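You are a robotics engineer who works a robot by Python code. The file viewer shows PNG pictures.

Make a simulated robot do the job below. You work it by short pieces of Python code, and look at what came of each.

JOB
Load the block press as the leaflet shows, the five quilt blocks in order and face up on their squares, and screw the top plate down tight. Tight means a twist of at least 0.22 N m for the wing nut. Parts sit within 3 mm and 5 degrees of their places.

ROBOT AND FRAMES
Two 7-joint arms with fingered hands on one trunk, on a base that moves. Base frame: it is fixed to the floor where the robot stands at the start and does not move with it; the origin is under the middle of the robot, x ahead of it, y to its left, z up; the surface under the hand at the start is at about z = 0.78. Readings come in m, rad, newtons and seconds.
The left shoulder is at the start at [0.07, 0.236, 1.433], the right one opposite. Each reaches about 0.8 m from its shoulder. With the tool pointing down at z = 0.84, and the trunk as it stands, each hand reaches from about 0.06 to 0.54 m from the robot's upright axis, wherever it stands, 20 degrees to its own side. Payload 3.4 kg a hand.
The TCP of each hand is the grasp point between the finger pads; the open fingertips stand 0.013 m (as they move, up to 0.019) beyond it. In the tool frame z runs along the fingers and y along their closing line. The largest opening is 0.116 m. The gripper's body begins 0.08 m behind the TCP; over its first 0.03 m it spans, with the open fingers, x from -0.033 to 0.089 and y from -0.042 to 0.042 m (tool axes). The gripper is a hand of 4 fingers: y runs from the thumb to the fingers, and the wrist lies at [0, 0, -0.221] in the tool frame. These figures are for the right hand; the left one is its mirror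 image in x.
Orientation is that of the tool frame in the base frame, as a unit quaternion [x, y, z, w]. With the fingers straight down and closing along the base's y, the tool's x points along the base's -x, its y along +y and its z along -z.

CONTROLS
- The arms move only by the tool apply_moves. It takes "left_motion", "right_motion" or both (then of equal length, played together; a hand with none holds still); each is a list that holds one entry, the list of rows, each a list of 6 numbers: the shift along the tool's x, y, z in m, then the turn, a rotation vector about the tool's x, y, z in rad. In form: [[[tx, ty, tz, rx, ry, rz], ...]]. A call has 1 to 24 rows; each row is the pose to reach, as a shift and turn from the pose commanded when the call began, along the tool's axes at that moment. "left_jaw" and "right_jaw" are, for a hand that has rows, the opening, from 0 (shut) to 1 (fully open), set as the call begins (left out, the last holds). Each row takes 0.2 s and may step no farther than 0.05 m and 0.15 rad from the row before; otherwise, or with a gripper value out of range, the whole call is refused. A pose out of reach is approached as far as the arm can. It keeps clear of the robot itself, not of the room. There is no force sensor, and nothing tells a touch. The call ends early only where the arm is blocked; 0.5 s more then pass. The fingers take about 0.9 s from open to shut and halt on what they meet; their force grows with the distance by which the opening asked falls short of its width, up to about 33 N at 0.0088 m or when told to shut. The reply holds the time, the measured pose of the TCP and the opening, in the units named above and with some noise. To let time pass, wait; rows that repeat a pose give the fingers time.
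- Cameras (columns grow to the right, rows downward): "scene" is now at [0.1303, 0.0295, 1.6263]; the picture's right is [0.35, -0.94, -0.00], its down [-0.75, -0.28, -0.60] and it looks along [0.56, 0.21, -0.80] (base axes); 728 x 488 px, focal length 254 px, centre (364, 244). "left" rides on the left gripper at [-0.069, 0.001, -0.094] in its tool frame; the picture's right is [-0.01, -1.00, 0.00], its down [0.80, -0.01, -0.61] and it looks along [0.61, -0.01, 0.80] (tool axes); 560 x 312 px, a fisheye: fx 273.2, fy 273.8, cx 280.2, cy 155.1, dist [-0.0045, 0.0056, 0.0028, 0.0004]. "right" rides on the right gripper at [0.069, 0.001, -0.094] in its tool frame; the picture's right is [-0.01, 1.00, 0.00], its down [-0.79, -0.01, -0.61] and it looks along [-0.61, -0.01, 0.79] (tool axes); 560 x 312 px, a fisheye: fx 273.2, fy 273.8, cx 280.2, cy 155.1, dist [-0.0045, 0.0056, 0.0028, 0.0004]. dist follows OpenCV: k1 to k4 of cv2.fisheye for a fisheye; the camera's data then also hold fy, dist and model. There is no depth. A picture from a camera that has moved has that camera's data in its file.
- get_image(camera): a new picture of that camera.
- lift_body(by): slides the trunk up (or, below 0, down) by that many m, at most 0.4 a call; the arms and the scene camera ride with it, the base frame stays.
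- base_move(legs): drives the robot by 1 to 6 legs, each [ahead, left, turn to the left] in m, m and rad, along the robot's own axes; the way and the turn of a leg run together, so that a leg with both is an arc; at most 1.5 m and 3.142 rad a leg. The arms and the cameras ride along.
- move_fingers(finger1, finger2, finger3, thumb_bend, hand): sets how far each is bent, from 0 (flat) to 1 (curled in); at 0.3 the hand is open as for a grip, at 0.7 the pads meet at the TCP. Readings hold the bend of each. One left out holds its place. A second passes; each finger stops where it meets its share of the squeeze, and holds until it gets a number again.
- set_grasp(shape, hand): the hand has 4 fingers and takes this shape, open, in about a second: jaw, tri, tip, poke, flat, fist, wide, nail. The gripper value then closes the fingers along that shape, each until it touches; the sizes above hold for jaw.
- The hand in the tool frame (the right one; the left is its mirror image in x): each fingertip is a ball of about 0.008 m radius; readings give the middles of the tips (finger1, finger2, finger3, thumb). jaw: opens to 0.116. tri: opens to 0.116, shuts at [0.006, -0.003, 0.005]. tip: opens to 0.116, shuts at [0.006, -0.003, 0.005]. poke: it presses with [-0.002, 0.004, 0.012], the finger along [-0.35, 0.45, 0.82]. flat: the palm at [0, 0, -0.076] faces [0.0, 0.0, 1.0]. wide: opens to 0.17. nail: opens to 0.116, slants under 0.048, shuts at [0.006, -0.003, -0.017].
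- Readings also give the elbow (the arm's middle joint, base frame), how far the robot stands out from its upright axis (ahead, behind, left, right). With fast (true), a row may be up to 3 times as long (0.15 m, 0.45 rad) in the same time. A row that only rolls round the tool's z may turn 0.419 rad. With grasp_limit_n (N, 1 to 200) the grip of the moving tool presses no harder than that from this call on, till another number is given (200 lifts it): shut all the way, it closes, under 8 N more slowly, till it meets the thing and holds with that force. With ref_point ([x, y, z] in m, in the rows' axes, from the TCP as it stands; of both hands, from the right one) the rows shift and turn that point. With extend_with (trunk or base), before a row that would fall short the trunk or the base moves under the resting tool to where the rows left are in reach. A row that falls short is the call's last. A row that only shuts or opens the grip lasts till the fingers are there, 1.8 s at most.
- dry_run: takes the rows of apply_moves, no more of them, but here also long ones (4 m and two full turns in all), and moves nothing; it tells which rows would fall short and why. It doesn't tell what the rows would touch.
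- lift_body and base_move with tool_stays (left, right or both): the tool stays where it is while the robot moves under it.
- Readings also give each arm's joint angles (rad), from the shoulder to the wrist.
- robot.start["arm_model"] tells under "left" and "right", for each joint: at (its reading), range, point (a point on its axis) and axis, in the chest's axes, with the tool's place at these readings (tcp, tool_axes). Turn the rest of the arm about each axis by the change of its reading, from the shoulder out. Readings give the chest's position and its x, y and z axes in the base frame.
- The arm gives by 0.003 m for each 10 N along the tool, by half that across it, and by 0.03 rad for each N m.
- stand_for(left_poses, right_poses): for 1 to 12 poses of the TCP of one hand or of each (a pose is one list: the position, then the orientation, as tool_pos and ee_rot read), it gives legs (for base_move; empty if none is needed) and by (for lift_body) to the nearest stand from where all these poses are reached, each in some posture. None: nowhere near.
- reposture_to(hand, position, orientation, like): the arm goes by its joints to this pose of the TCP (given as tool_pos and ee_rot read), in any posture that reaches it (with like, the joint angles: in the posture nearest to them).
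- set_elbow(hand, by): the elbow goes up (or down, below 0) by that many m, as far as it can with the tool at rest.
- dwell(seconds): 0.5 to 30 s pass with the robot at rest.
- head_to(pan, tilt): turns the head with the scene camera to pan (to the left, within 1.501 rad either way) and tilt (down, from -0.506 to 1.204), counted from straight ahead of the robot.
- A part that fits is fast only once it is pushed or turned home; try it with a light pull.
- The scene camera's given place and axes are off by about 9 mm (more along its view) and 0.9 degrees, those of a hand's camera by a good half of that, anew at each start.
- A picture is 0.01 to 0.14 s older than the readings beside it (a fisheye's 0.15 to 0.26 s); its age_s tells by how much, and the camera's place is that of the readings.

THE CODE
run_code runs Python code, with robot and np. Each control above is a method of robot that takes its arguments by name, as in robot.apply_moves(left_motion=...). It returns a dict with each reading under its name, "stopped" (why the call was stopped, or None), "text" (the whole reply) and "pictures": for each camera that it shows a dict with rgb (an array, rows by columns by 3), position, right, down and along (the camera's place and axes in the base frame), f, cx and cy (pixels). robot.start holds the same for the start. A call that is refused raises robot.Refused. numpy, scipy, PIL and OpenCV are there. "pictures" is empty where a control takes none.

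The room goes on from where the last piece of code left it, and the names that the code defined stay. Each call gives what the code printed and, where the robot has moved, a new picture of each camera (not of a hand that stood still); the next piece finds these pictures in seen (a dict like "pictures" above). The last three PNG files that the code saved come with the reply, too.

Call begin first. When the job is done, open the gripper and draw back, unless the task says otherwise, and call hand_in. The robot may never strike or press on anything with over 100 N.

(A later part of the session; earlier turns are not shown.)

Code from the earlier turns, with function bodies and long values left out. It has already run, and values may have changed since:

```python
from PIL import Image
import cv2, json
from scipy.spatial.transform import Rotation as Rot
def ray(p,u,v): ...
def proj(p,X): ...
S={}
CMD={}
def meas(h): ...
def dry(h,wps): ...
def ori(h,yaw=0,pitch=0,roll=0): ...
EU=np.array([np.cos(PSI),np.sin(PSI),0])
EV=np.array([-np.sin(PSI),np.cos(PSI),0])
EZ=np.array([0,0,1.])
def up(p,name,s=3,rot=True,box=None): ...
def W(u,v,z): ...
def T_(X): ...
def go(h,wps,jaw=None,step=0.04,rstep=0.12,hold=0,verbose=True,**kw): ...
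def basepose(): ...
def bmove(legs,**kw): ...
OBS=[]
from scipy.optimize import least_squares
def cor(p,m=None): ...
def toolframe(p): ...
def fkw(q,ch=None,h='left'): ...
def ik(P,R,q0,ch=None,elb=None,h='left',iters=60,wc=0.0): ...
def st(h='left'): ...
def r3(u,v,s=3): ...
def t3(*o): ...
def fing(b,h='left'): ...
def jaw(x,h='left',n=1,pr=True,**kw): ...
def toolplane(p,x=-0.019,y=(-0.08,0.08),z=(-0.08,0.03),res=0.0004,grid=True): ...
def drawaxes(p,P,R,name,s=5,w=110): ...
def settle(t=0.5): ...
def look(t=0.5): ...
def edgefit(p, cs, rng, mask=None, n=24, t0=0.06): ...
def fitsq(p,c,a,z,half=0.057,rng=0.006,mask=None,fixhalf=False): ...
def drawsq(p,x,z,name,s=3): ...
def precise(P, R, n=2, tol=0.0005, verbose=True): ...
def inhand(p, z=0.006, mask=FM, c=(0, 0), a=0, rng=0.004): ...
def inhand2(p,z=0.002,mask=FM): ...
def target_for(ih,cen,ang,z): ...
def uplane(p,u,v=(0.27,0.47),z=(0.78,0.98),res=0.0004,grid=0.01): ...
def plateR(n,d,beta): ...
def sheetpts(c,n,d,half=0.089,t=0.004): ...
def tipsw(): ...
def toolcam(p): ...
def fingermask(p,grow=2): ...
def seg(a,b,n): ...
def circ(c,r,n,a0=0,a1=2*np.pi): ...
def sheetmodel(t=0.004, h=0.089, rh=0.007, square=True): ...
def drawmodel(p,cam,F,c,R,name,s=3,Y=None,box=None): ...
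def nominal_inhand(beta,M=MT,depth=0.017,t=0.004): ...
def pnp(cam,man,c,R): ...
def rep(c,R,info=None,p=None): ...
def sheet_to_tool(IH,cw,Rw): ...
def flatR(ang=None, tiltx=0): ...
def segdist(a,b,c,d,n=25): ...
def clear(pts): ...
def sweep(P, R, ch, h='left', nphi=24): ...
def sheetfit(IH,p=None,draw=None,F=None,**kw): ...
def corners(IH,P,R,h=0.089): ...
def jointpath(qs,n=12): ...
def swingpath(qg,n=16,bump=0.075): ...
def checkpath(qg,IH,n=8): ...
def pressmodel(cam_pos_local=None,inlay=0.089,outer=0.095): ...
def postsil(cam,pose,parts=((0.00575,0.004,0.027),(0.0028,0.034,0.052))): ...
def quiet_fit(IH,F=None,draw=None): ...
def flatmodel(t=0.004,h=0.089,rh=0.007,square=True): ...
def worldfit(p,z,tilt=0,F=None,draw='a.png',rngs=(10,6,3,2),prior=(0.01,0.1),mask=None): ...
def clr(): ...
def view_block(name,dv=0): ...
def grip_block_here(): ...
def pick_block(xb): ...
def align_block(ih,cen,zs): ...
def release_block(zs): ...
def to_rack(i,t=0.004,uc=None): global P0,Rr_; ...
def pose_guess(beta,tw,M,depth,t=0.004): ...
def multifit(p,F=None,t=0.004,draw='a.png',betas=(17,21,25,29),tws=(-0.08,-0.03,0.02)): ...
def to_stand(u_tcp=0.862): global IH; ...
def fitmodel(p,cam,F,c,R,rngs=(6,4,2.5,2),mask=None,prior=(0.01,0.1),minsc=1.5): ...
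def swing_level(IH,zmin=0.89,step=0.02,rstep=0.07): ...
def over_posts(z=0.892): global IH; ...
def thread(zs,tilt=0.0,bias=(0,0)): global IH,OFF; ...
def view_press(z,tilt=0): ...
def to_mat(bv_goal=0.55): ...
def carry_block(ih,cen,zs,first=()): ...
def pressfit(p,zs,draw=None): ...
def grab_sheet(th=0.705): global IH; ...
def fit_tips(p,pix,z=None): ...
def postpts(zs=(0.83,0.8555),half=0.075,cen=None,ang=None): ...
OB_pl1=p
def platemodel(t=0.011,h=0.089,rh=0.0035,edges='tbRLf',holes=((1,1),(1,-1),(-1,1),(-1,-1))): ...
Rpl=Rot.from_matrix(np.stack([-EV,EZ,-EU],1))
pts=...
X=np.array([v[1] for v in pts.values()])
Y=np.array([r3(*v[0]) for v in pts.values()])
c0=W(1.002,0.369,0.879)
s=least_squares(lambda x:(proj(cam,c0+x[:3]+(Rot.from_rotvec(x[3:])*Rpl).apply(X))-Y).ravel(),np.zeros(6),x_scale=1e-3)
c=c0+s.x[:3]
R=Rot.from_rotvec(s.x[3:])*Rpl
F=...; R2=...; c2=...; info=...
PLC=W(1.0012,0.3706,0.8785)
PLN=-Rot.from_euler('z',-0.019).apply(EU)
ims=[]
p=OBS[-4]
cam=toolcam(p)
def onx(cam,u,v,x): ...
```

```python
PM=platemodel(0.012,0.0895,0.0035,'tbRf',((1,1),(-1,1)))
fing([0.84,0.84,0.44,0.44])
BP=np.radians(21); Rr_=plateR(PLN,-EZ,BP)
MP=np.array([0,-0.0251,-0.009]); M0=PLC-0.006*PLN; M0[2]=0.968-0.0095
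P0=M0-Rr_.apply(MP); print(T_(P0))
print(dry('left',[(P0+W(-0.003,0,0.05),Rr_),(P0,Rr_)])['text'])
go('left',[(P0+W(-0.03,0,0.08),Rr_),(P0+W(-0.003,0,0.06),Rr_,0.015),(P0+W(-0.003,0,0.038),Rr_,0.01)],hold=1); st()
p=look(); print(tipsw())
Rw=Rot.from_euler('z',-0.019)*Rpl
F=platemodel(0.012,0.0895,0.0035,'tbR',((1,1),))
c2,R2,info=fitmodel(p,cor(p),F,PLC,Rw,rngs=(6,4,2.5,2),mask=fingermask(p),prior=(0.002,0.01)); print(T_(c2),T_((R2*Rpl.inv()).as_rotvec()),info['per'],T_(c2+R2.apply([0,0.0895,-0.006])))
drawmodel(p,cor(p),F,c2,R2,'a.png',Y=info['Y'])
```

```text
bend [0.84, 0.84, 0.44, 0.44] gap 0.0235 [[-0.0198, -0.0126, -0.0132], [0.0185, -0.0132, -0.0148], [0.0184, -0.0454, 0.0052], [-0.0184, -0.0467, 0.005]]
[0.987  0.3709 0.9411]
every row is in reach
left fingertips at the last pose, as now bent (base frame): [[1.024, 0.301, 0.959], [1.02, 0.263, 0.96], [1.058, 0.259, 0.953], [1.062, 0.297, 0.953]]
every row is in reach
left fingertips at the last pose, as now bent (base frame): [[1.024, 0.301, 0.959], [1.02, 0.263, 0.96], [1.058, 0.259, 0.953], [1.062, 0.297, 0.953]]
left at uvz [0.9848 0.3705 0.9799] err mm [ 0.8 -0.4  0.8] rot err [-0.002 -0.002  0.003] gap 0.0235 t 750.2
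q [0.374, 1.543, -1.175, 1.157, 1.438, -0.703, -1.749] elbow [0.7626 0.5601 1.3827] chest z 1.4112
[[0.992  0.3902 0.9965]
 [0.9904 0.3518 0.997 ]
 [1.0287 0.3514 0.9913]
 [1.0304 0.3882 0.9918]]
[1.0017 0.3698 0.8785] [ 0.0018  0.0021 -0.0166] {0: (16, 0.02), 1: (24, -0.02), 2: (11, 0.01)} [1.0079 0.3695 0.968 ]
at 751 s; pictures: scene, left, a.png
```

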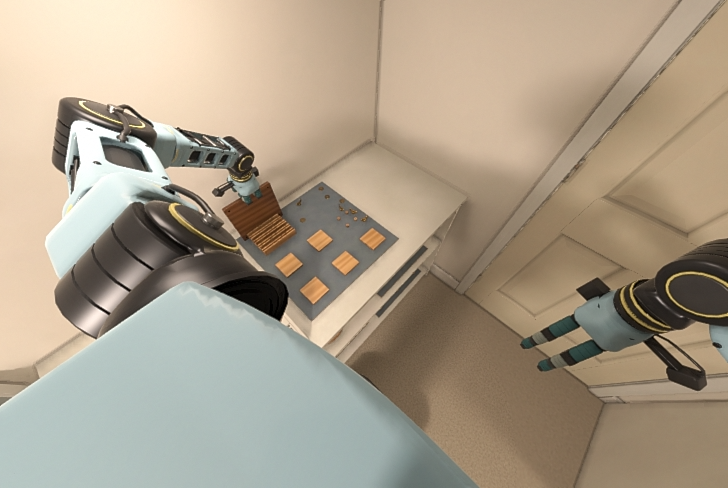

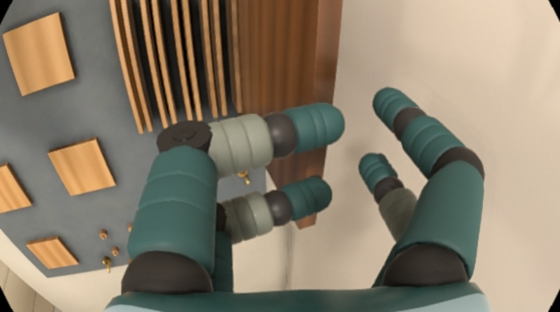

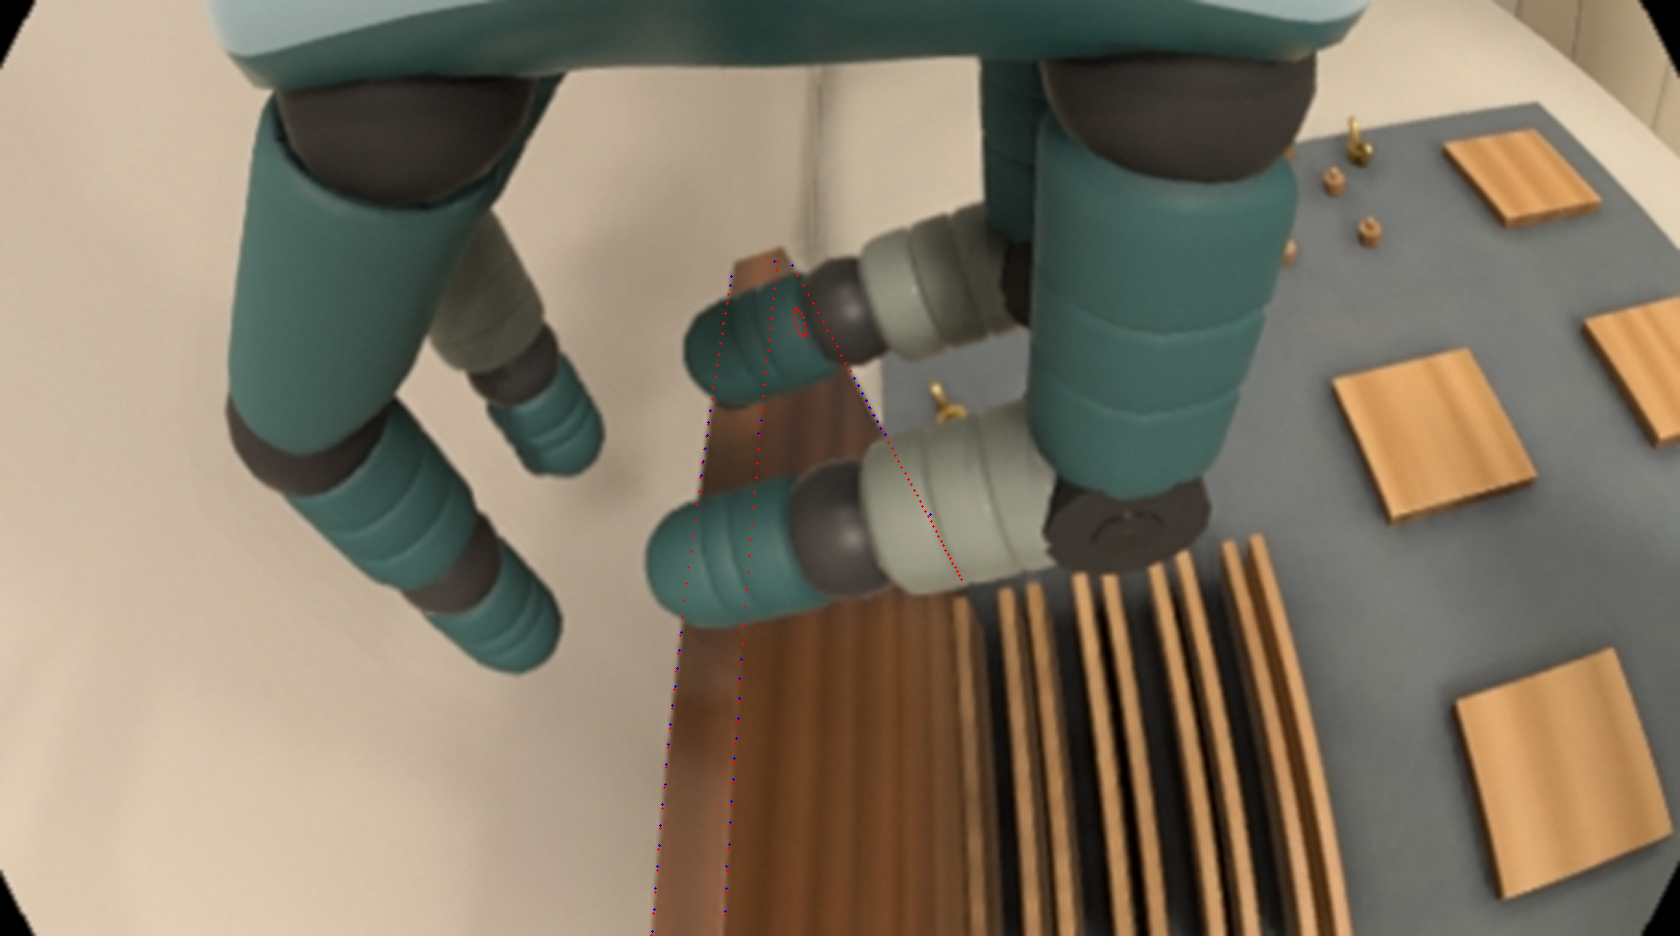

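```python
P0=P0+W(0.0003,-0.0007,-0.0005)
go('left',[(P0+W(-0.003,0,0.02),Rr_,0.005),(P0+W(-0.003,0,0),Rr_,0.005)],hold=1); print(tipsw())
go('left',[(P0+W(0.0005,0,0),Rr_,0.002)],hold=1); print(tipsw())
fing([None,None,0.50,0.50])
fing([None,None,0.64,0.60]); settle(1.0); print(S['left_bend'],S['left_fingertips']); print(tipsw())
def plate_guess(beta,tw,M,depth):
    c,R=nominal_inhand(np.radians(beta),M,depth-0.0005,0.012); d=-R.apply([0,1,0]); Q=Rot.from_rotvec(d*tw)
    return M+Q.apply(c-M),Q*R
def platefit(IHg=None,p=None,draw='a.png',betas=(15,18,21,24),tws=(-0.05,0,0.04)):
    p=p or look(); cam=toolcam(p); mk=fingermask(p); best=None
    G=[IHg] if IHg is not None else [plate_guess(b,tw,MP+[0,0.001,0],0.0095) for b in betas for tw in tws]
    for c,R in G:
        c,R,info=fitmodel(p,cam,PM,c,R,mask=mk,rngs=(6,4,2.5,2),prior=(0.002,0.03))
        sc=info['n']*(1-info['med'])
        if best is None or sc>best[0]: best=(sc,c,R)
    c,R,info=fitmodel(p,cam,PM,best[1],best[2],mask=mk,rngs=(2.5,2),prior=(0.003,0.03))
    n=R.apply([0,0,1]); P,Rt=toolframe(p)
    print('edge mid',np.round(c+R.apply([0,0.0895,-0.006]),4),'beta',round(np.degrees(np.arctan2(-n[2],n[1])),1),'x',np.round(R.apply([1,0,0]),3),info['n'],info['med'],'| world c',T_(P+Rt@c),'n',T_(Rt@n),'x',T_(Rt@R.apply([1,0,0])))
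    if draw: drawmodel(p,cam,PM,c,R,draw,Y=info['Y'])
    return c,R
IH=platefit()
```

```text
left at uvz [0.9843 0.369  0.941 ] err mm [-0.  -1.2  0.4] rot err [-0.002 -0.002  0.003] gap 0.0235 t 752.7
[[0.9916 0.3887 0.9578]
 [0.99   0.3504 0.9583]
 [1.0282 0.35   0.9526]
 [1.0299 0.3867 0.9531]]
left at uvz [0.9877 0.3697 0.9406] err mm [-0.1 -0.4 -0. ] rot err [-0.002 -0.002  0.003] gap 0.0235 t 753.5
[[0.995  0.3895 0.9574]
 [0.9934 0.3511 0.9579]
 [1.0316 0.3507 0.9522]
 [1.0334 0.3874 0.9527]]
bend [0.84, 0.84, 0.5, 0.5] gap 0.0163 [[-0.0198, -0.0126, -0.0132], [0.0186, -0.0118, -0.0139], [0.0192, -0.0374, 0.0051], [-0.0195, -0.0374, 0.0051]]
bend [0.82, 0.82, 0.56, 0.6] gap 0.0101 [[-0.019, -0.0079, -0.0117], [0.0189, -0.0091, -0.0118], [0.0195, -0.0266, 0.007], [-0.0191, -0.0257, 0.0061]]
[0.82, 0.82, 0.56, 0.6] [[-0.019, -0.0079, -0.0117], [0.0189, -0.0091, -0.0118], [0.0195, -0.0266, 0.007], [-0.0191, -0.0257, 0.0061]]
[[0.991  0.3889 0.9568]
 [0.9911 0.3509 0.9575]
 [1.0142 0.3497 0.9462]
 [1.0141 0.3883 0.9466]]
edge mid [ 0.0386 -0.0296 -0.0033] beta 20.6 x [0.998 0.005 0.069] 112 0.25 | world c [1.0074 0.3368 0.8675] n [-0.9999  0.0057 -0.011 ] x [-0.005  -0.998  -0.0627]
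at 757 s; pictures: scene, left, a.png
```

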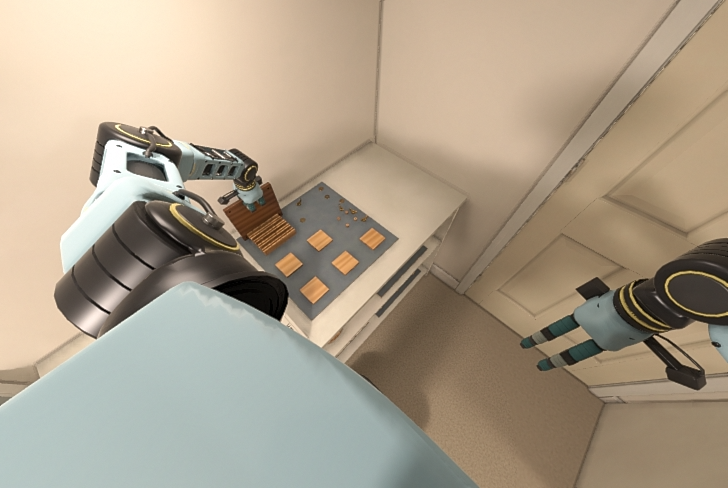

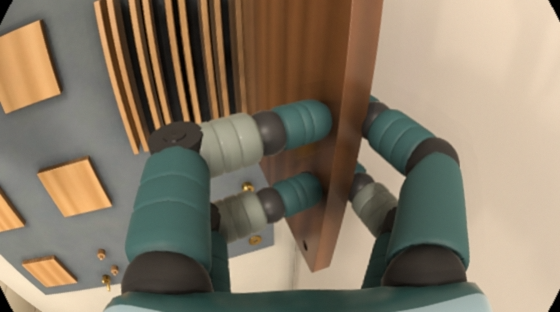

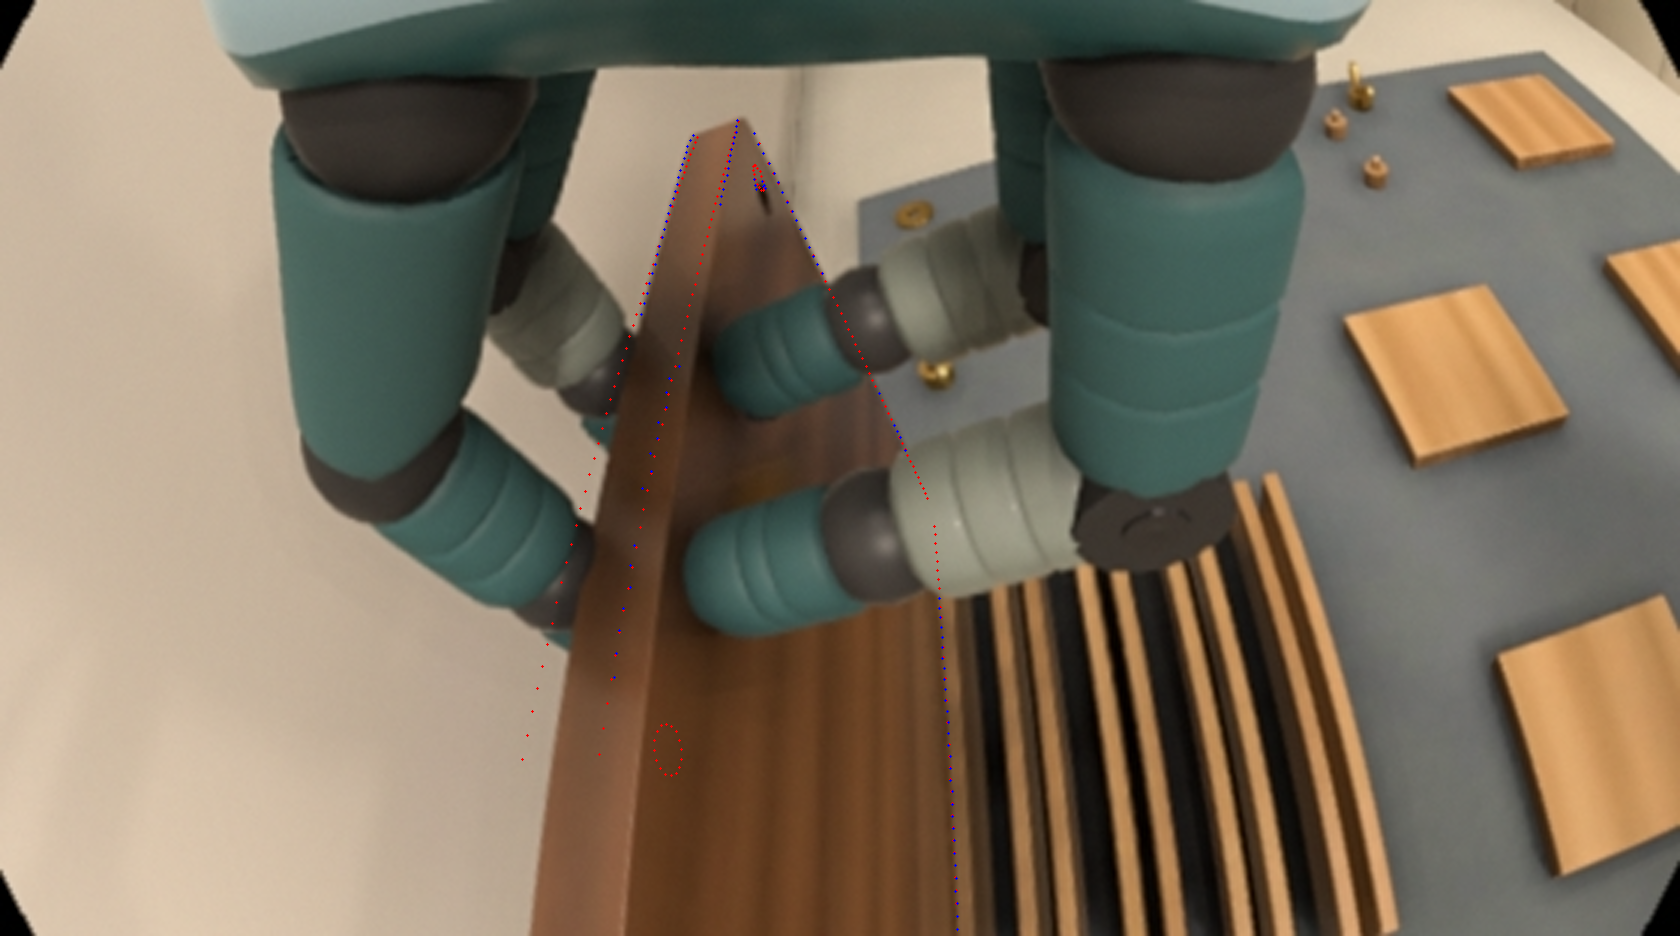

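```python
Pc=CMD['left'][0]
go('left',[(Pc+W(0.003,0,0.004),None,0.003),(Pc+W(0.003,0,0.030),None,0.005),(Pc+W(0.001,0,0.040),None,0.005)],hold=1)
print(S['left_bend'],S['left_fingertips']); print(tipsw())
MP=np.array([0,-0.0205,-0.0105])
IH=platefit(betas=(13,16,19,22),tws=(-0.03,0.02))
```

```text
left at uvz [0.9881 0.3699 0.9805] err mm [-0.7 -0.3 -0.1] rot err [-0.     0.     0.005] gap 0.0087 t 759.4
[0.81, 0.81, 0.56, 0.6] [[-0.0194, -0.0075, -0.0104], [0.0186, -0.0078, -0.0099], [0.0195, -0.0266, 0.007], [-0.019, -0.0259, 0.0067]]
[[0.9916 0.3892 0.9929]
 [0.9916 0.3512 0.9925]
 [1.0152 0.35   0.9835]
 [1.0149 0.3885 0.9835]]
edge mid [-0.0006 -0.022  -0.0141] beta 16.7 x [ 1.    -0.01   0.007] 135 0.1 | world c [1.0046 0.3706 0.9115] n [-0.9972  0.0026 -0.0751] x [-0.0025 -1.     -0.0017]
at 760 s; pictures: scene, left, a.png
```

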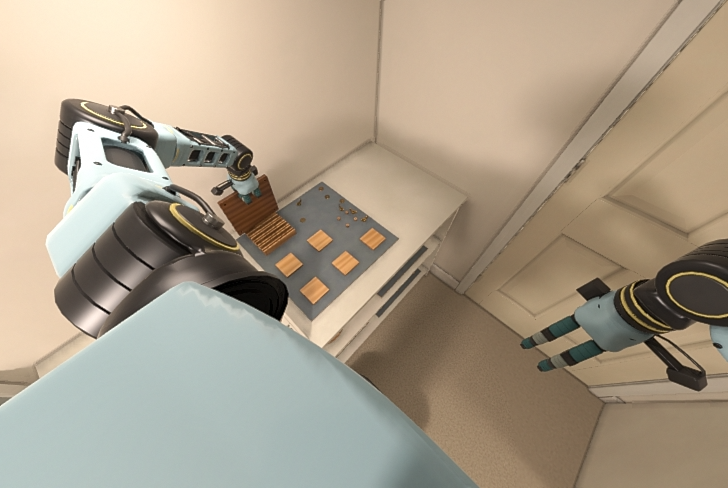

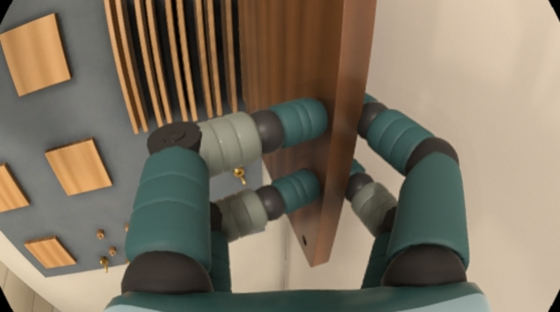

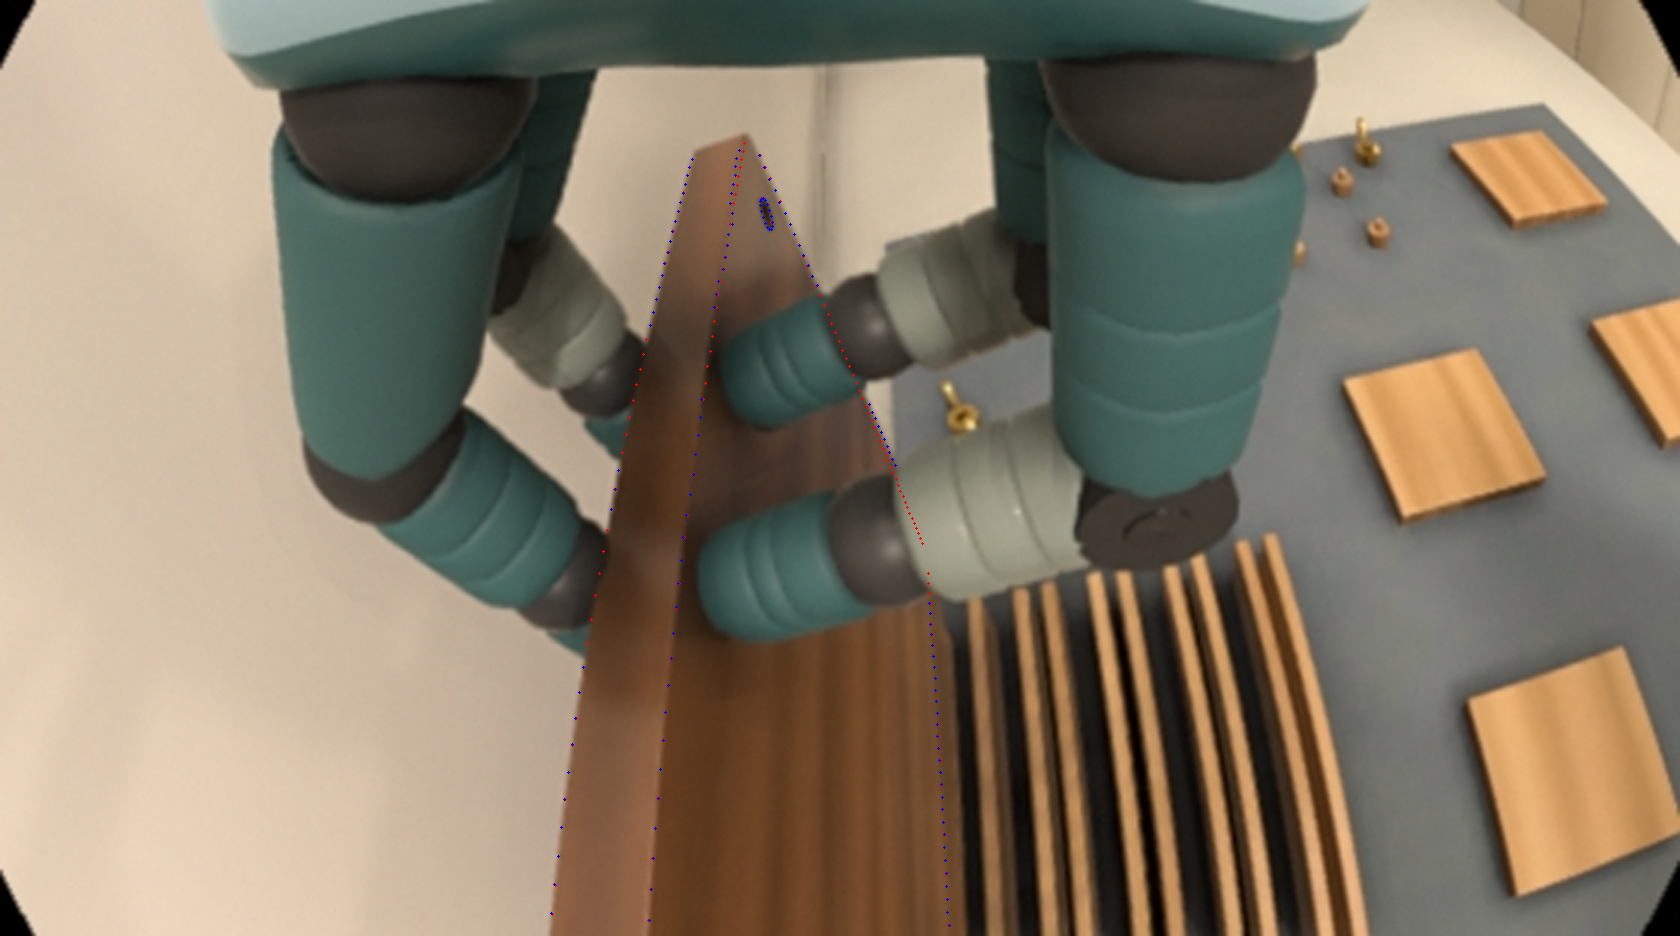

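```python
for i in range(2):
    IH=platefit(IH,p=look(1.5),draw=None); print(S['clock'],S['left_bend'],S['left_fingertips'])
```

```text
edge mid [ 0.0006 -0.0217 -0.0151] beta 18.0 x [ 0.999 -0.018  0.033] 108 0.09 | world c [1.0019 0.3713 0.9122] n [-0.9986 -0.0132 -0.0522] x [ 0.0144 -0.9996 -0.0227]
761.4 [0.81, 0.81, 0.56, 0.6] [[-0.0194, -0.0075, -0.0104], [0.0186, -0.0078, -0.0099], [0.0195, -0.0266, 0.007], [-0.019, -0.0259, 0.0067]]
edge mid [ 0.0005 -0.0218 -0.015 ] beta 17.9 x [ 0.999 -0.018  0.03 ] 110 0.07 | world c [1.0021 0.3713 0.9122] n [-0.9985 -0.0119 -0.0535] x [ 0.013  -0.9997 -0.0209]
762.9 [0.81, 0.81, 0.56, 0.6] [[-0.0194, -0.0075, -0.0104], [0.0186, -0.0078, -0.0099], [0.0195, -0.0266, 0.007], [-0.019, -0.0259, 0.0067]]
at 763 s; pictures: scene
```

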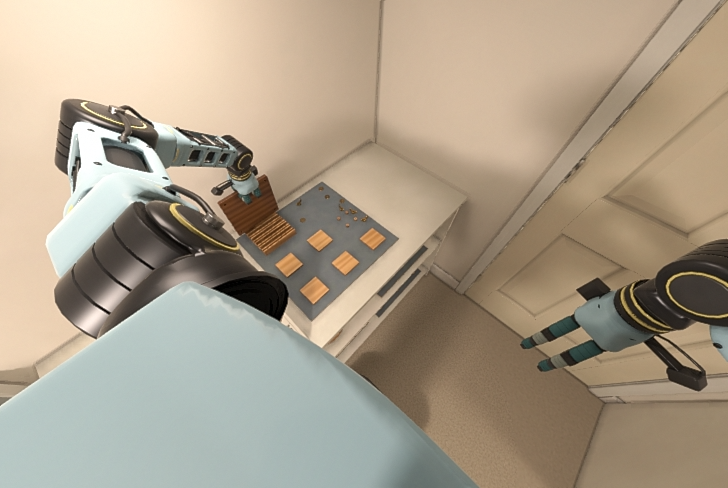

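```python
a=OBS[-3]['rgb'].astype(np.float32).mean(2); b=OBS[-1]['rgb'].astype(np.float32).mean(2)
def shift(a,b,box):
    x0,y0,x1,y1=box; w=np.eye(2,3,dtype=np.float32); m=np.zeros(a.shape,np.uint8); m[y0:y1,x0:x1]=1
    return cv2.findTransformECC(a,b,w,cv2.MOTION_TRANSLATION,(3,100,1e-6),m,3)[1][:,2]
print(shift(a,b,(295,225,345,275)))
IH=platefit(p=OBS[-1],betas=(15,17,19),tws=(-0.01,))
P=T_(CMD['left'][0])
go('left',[(W(P[0]-0.008,P[1],P[2]+0.012),None),(W(0.862,P[1],1.05),None)],step=0.01,hold=1); st()
IH=platefit(IH); print(S['left_bend'],S['left_fingertips'],corners(IH,*meas('left')))
print(shift(a,OBS[-1]['rgb'].astype(np.float32).mean(2),(300,232,335,272)))
```

```text
[ 0.0237 -0.0082]
edge mid [ 0.0105 -0.0224 -0.0132] beta 16.8 x [ 1.    -0.016  0.024] 130 0.17 | world c [1.005  0.3607 0.9107] n [-0.9973 -0.0079 -0.0733] x [ 0.009  -0.9998 -0.0153]
left at uvz [0.8621 0.3697 1.0495] err mm [ 0.1 -0.5 -0.5] rot err [-0.002 -0.002  0.003] gap 0.0085 t 766.6
q [0.422, 1.873, -1.161, 1.866, 1.185, -0.88, -1.225] elbow [0.7583 0.5965 1.464 ] chest z 1.4082
edge mid [ 0.0014 -0.0217 -0.0152] beta 19.1 x [ 0.999 -0.029  0.045] 120 0.18 | world c [0.8736 0.3719 0.982 ] n [-0.9991 -0.0284 -0.0328] x [ 0.0294 -0.9991 -0.0305]
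[0.8, 0.81, 0.56, 0.6] [[-0.0194, -0.0075, -0.0104], [0.0188, -0.0079, -0.0093], [0.0195, -0.0266, 0.007], [-0.0186, -0.0239, 0.006]] [[0.8736 0.279  1.0679]
 [0.8791 0.2848 0.8901]
 [0.8739 0.4627 0.8958]
 [0.8683 0.4568 1.0736]]
[ 0.4182 -0.7507]
at 767 s; pictures: scene, left, a.png
```

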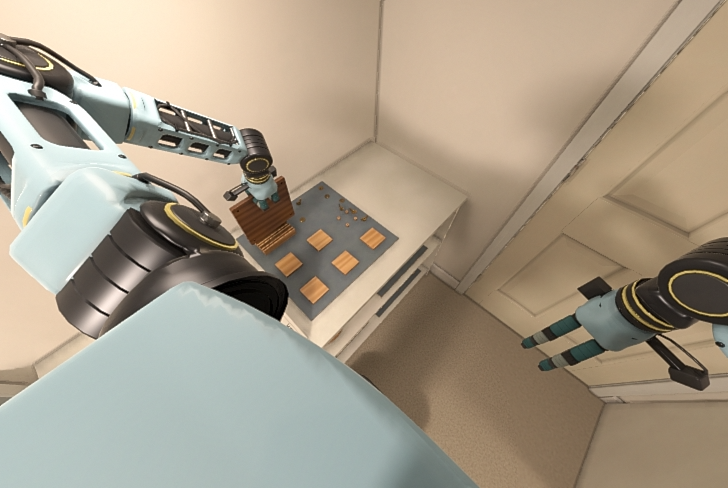

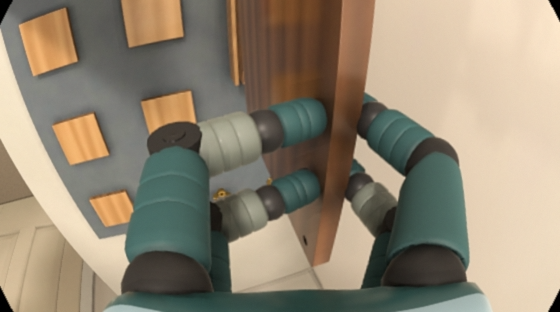

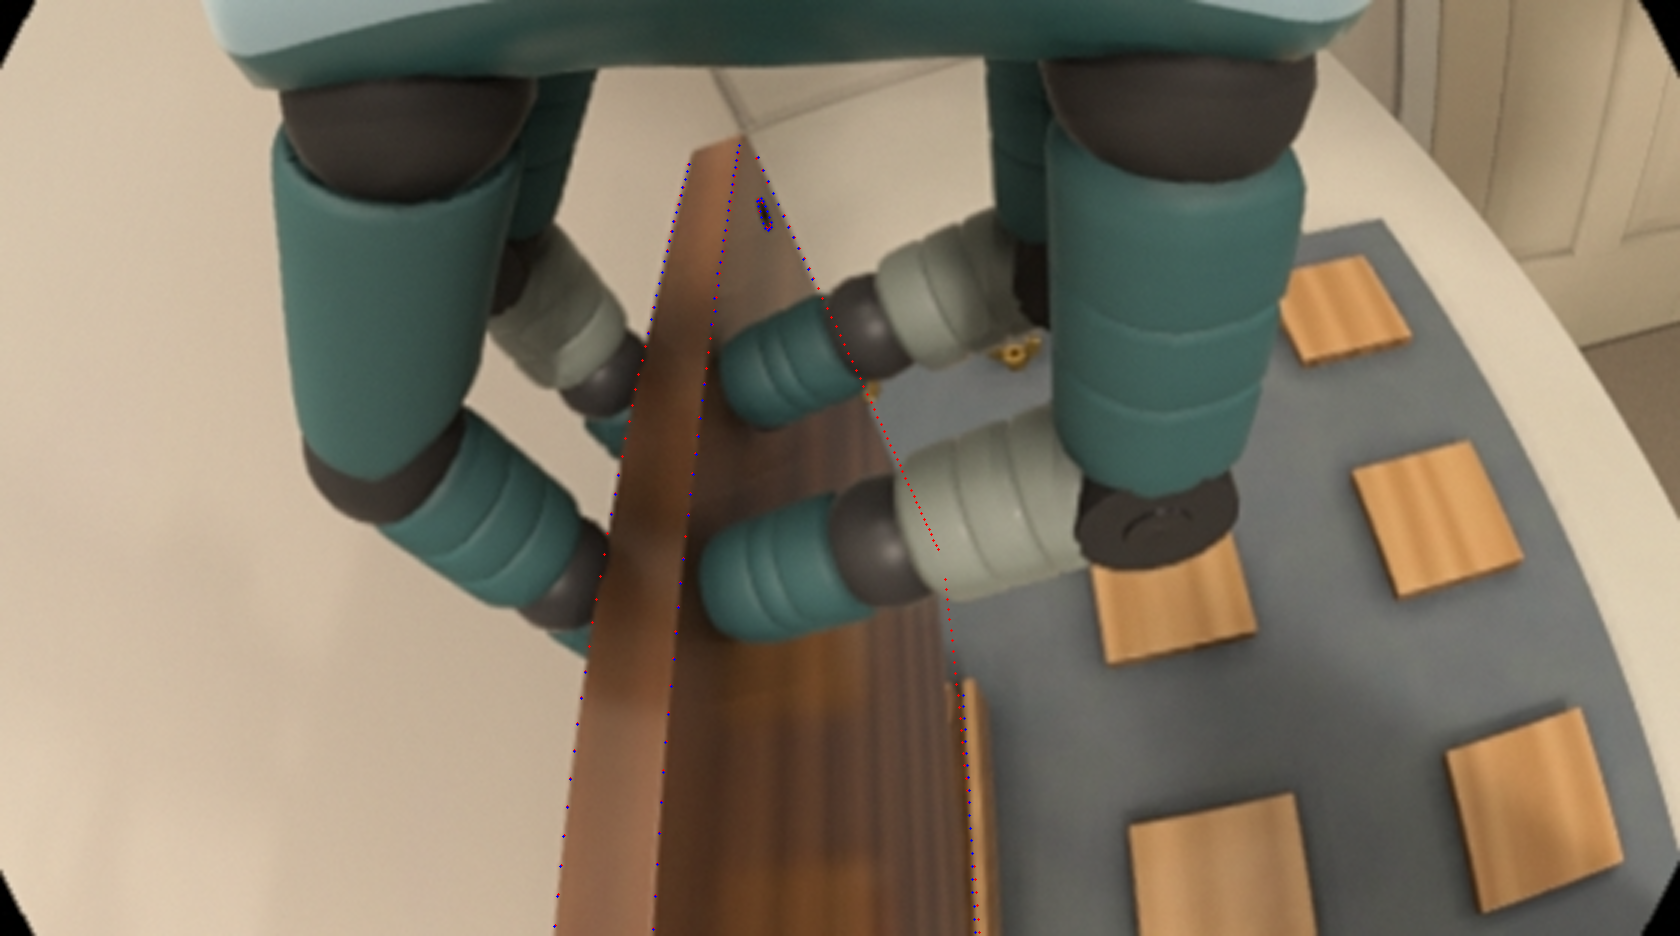

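```python
IH0=plate_guess(16.7,-0.007,np.array([-0.0006,-0.0197,-0.0065]),0.0080)
bu,bv,bh=basepose(); bmove([[(bv-1.035)/2,(0.252-bu),-1.582-bh]])
bu,bv,bh=basepose(); bmove([[(bv-1.035),(0.252-bu),-1.582-bh]])
st()
IH=platefit(IH0); print(S['left_bend'],S['left_fingertips'],corners(IH,*meas('left')))
```

```text
base u,v,h [ 0.253   0.8477 -1.591 ] t 768.9
base u,v,h [ 0.2554  1.0308 -1.575 ] t 771.2
q [0.424, 1.869, -1.157, 1.862, 1.187, -0.883, -1.227] elbow [0.7572 0.9724 1.4637] chest z 1.4081
edge mid [ 0.0027 -0.0219 -0.0144] beta 18.0 x [ 0.999 -0.029  0.04 ] 133 0.1 | world c [0.8764 0.7443 0.9806] n [-0.9983 -0.0273 -0.0517] x [ 0.0286 -0.9993 -0.0234]
[0.8, 0.81, 0.56, 0.6] [[-0.0194, -0.0075, -0.0104], [0.0188, -0.0079, -0.0093], [0.0195, -0.0266, 0.007], [-0.0186, -0.0239, 0.006]] [[0.874  0.6528 1.0674]
 [0.883  0.6572 0.8896]
 [0.8779 0.8351 0.8938]
 [0.8689 0.8307 1.0715]]
at 772 s; pictures: scene, right, left, a.png
```

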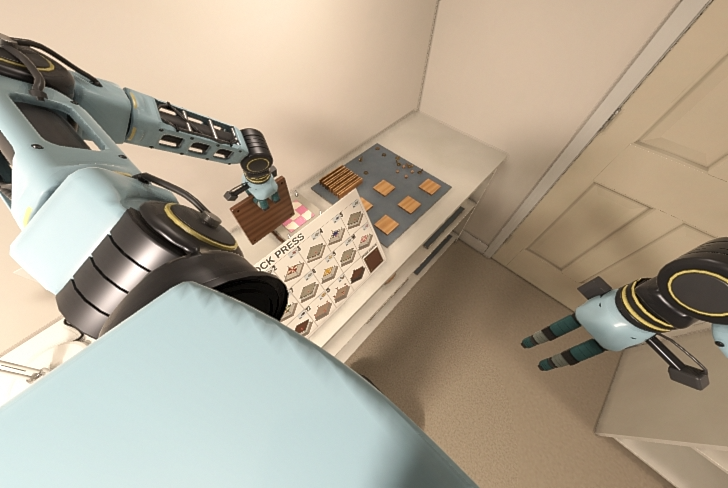

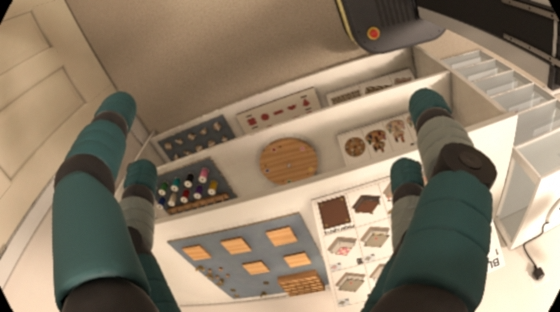

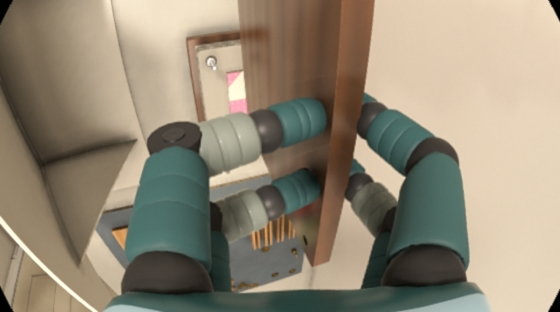

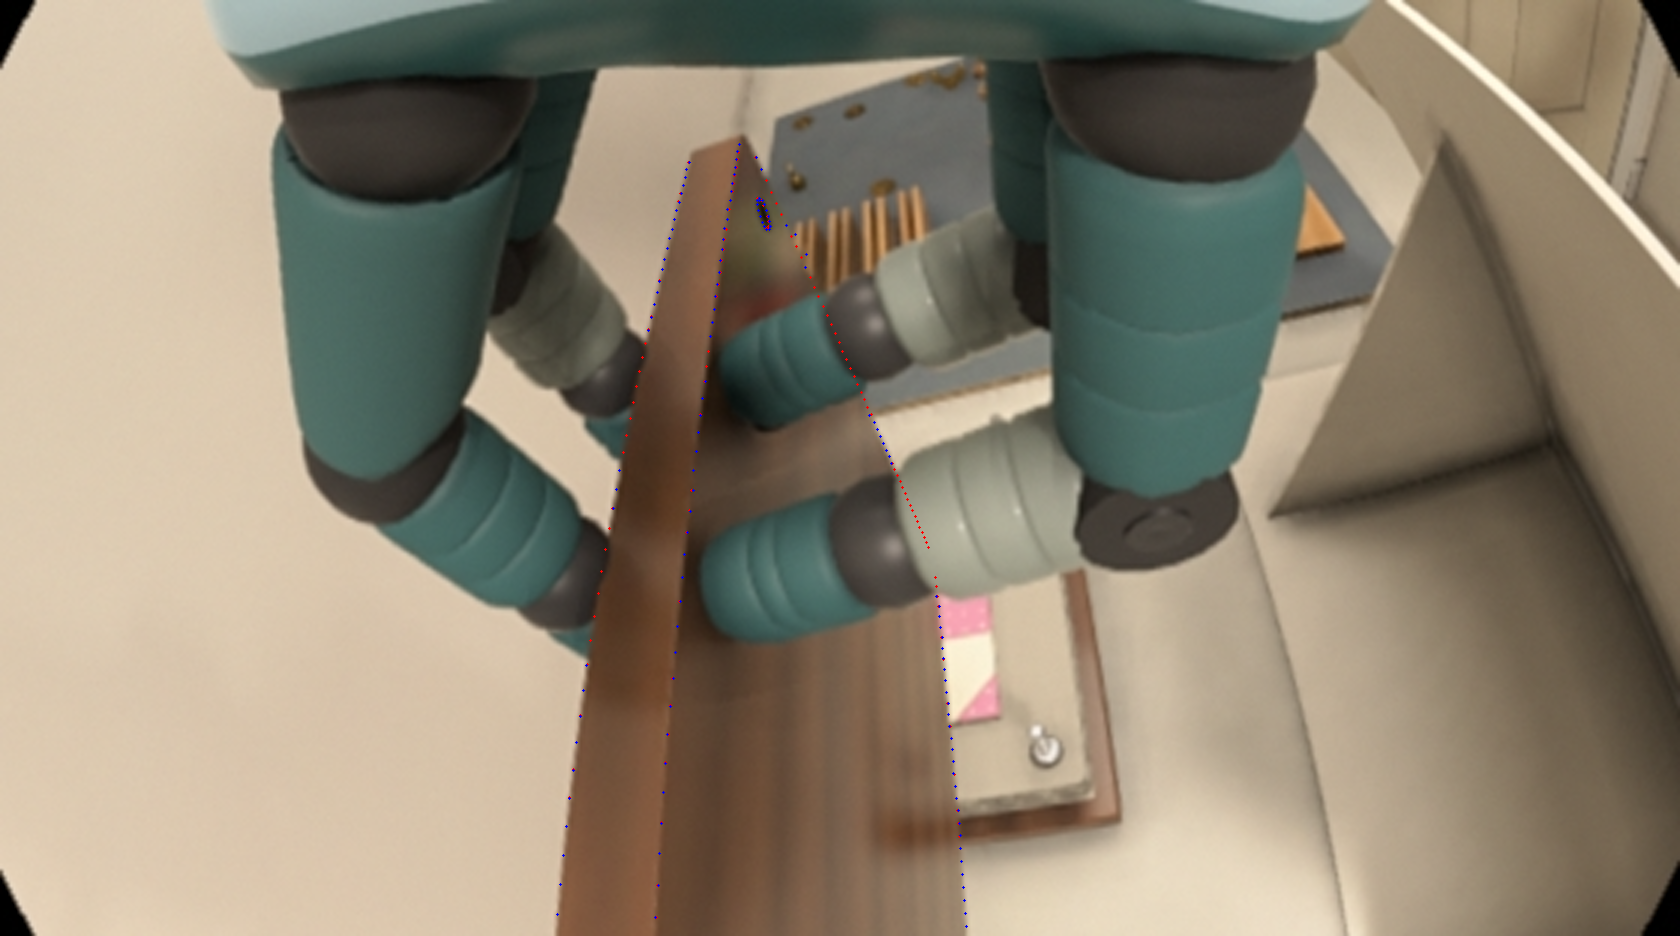

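```python
def inh(IH):
    c,R=IH; n=R.apply([0,0,1]); return c+R.apply([0,0.0895,-0.006]),np.degrees(np.arctan2(-n[2],n[1]))
def swing_step(a_max=0.3,zmin=0.885,step=0.012,rstep=0.045):
    zc=S['chest position'][2]
    Pg,Rg=sheet_to_tool(IH,W(0.88,0.665,zc-0.335),flatR())
    qg,e,pts=ik(Pg,Rg,[0.4,1.8,-1.75,1.5,1.25,0.95,0.3])
    q=np.array(S['left_joint angles']); dq=qg-q
    if (CMD['left'][1].inv()*Rg).magnitude()<0.35:
        go('left',[(Pg,Rg)],step=step,rstep=rstep,hold=1,verbose=False); return True
    a=min(1,a_max/np.abs(dq[3:]).max())
    P0_,_,_,_=fkw(q); off=CMD['left'][0]-P0_; wp=[]
    for P,R,pts in jointpath([q,q+a*dq],3):
        P=P+off; cs=corners(IH,P,R)
        P=P+W(min(0,1.02-cs[:,0].max()),0,max(0,zmin-(cs[:,2].min()-0.006))); wp.append((P,R))
    cs=corners(IH,*wp[-1]); assert cs[:,0].min()>0.76 and cs[:,1].min()>0.5, cs
    r=go('left',wp,step=step,rstep=rstep,verbose=False); print(np.round(S['left_joint angles'],2),T_(S['left_tool_pos']),np.round(cs[:,2].min(),3))
    assert not r.get('fail') and S['left_joint angles'][4]<2.4
    return False
E0,B0=inh(IH)
for k in range(2):
    done=swing_step(); IH=platefit(IH); print(S['left_bend'],S['left_fingertips'])
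    e,b=inh(IH)
    if B0-b>5 or e[2]-E0[2]>0.002: print('stop'); break
```

```text
[ 0.49  1.97 -1.24  1.89  1.33 -0.64 -1.1 ] [0.8572 0.73   1.0633] 0.891
edge mid [ 0.0029 -0.0218 -0.0144] beta 17.9 x [ 0.998 -0.031  0.047] 141 0.11 | world c [0.8633 0.7155 0.9958] n [-0.9713 -0.2149  0.1014] x [ 0.231  -0.954   0.1912]
[0.8, 0.81, 0.57, 0.6] [[-0.0194, -0.0075, -0.0104], [0.0188, -0.0079, -0.0093], [0.0195, -0.0266, 0.007], [-0.0192, -0.0236, 0.0053]]
[ 0.54  2.   -1.35  1.87  1.43 -0.39 -0.96] [0.8562 0.7143 1.0653] 0.891
edge mid [-0.0054 -0.0205 -0.0153] beta 18.5 x [ 1.    -0.012  0.028] 99 0.37 | world c [0.8536 0.6917 1.    ] n [-0.897  -0.335   0.2884] x [ 0.4274 -0.8236  0.3728]
[0.82, 0.82, 0.56, 0.59] [[-0.0191, -0.009, -0.0107], [0.0191, -0.0093, -0.0113], [0.0196, -0.0275, 0.007], [-0.0186, -0.0272, 0.006]]
at 778 s; pictures: scene, left, a.png
```

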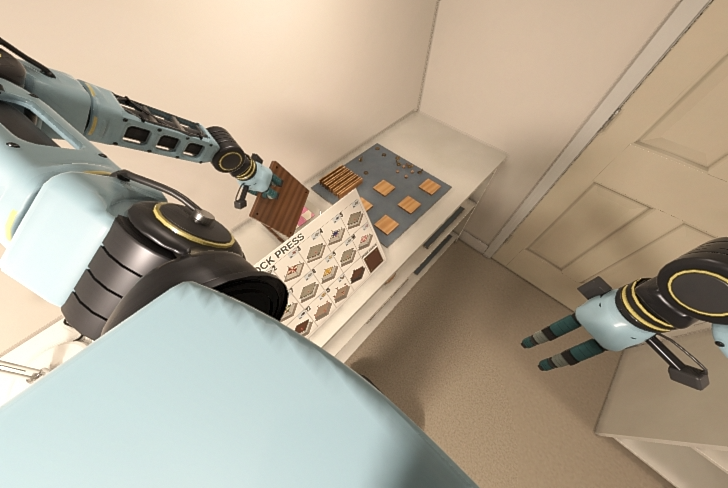

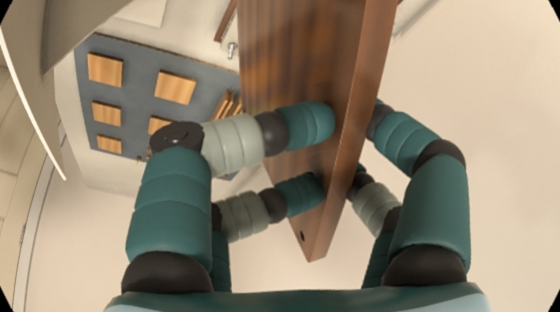

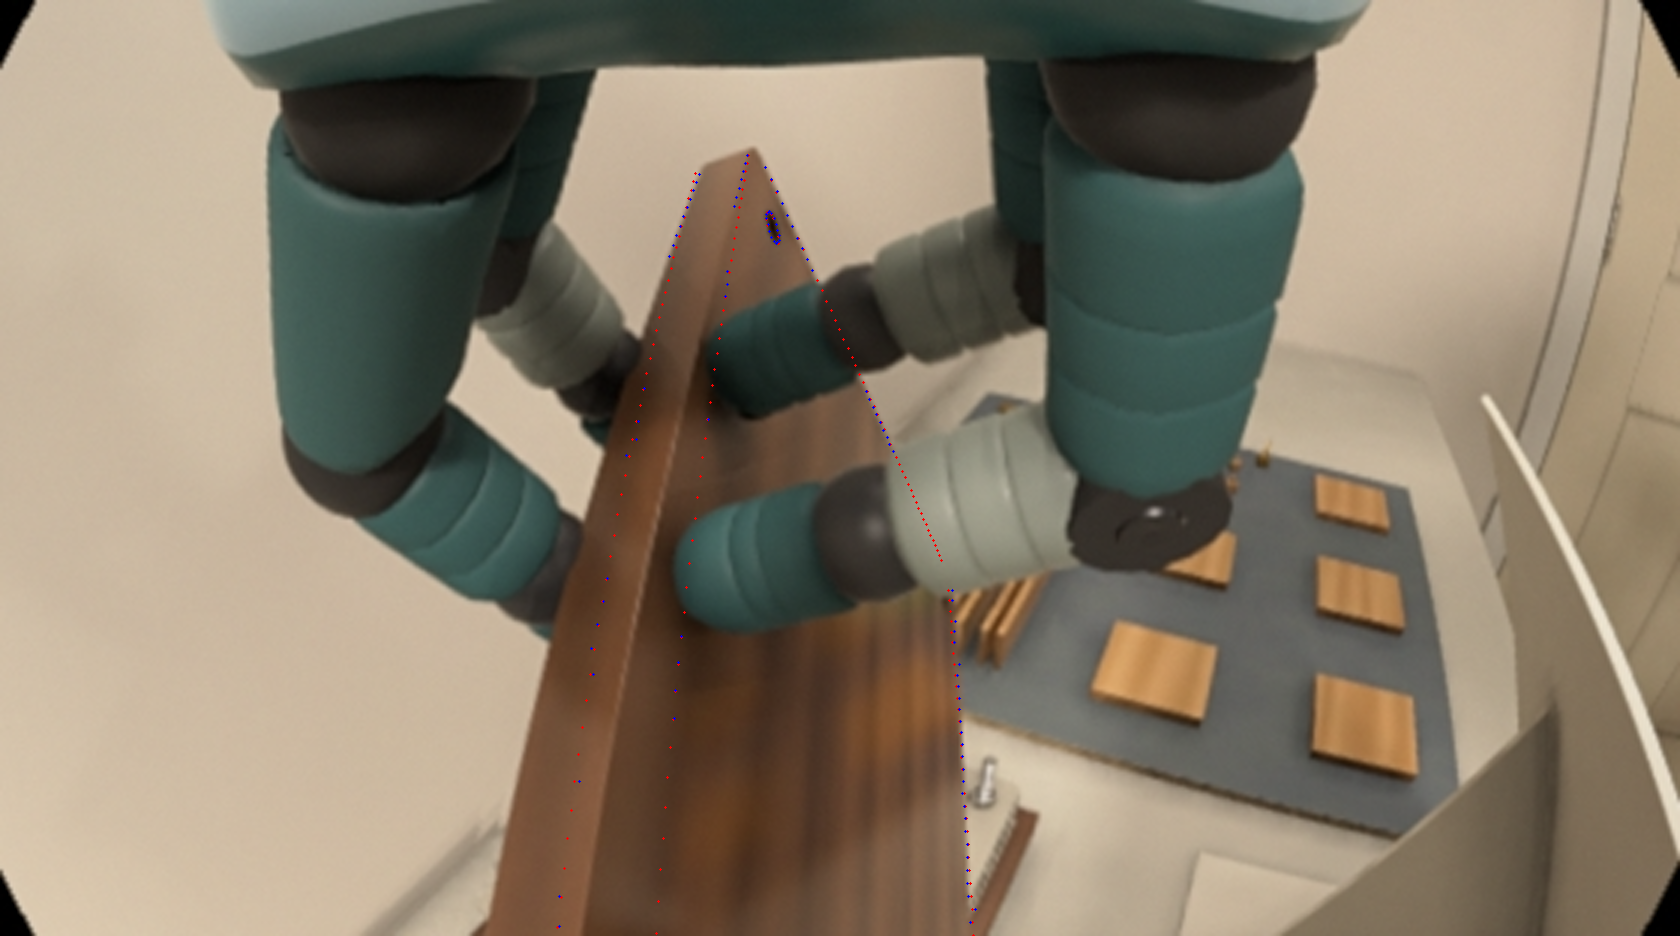

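```python
p=OBS[-1]; cam=toolcam(p)
# hand-picked edge points (3x rotated picture)
E={'b':[(487,925),(520,775),(556,615),(620,412),(668,255),(700,172)],'t':[(582,925),(604,775),(634,620),(672,470),(705,335),(745,180)],
   'R':[(775,190),(812,268),(872,410),(890,447)],'f':[(952,620),(961,720),(972,900)]}
def handfit(p,E,hole,IHg,draw='a.png'):
    cam=toolcam(p); h=0.0895
    L={'t':((-h,h,0),(h,h,0)),'b':((-h,h,-0.012),(h,h,-0.012)),'R':((h,h,0),(h,-h,0)),'f':((-h,-h,0),(h,-h,0))}
    o=np.array(cam['position'])
    def f(x):
        c=IHg[0]+x[:3]; R=Rot.from_rotvec(x[3:])*IHg[1]; r=[]
        for k,pts in E.items():
            a,b=c+R.apply(L[k]); n=np.cross(a-o,b-o); n/=np.linalg.norm(n)
            for q in pts:
                d=ray(cam,*r3(*q)); r.append(273*n@d/np.linalg.norm(d))
        if hole: r+=list(proj(cam,[c+R.apply([0.075,0.075,0])])[0]-r3(*hole))
        return np.array(r)
    s=least_squares(f,np.zeros(6),x_scale=1e-3); print(np.round(s.fun,1))
    return IHg[0]+s.x[:3],Rot.from_rotvec(s.x[3:])*IHg[1]
def contacts(IH):
    return np.round(IH[1].inv().apply(np.array(S['left_fingertips'])-IH[0])*1e3-[0,89.5,0],1)
g=handfit(p,E,(773,227),IH); IH=platefit(g,p=p); print(contacts(IH)); print(S['left_bend'])
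```

```text
[ 0.3  0.8 -0.5  0.8 -1.  -0.7 -0.1 -1.  -0.9  0.9  0.9  0.4 -0.  -0.5  0.5 -0.  -0.9  0.   0.8  0.2  0.1]
edge mid [ 0.0022 -0.024  -0.0162] beta 19.5 x [0.995 0.022 0.095] 133 0.11 | world c [0.8555 0.6925 1.0021] n [-0.8988 -0.3192  0.3005] x [ 0.4084 -0.8589  0.3091]
[[-20.4 -12.2   6.1]
 [ 17.6  -7.8   6.4]
 [ 19.4 -18.9 -16.8]
 [-18.7 -21.7 -16.6]]
[0.82, 0.82, 0.56, 0.59]
at 778 s; pictures: a.png
```

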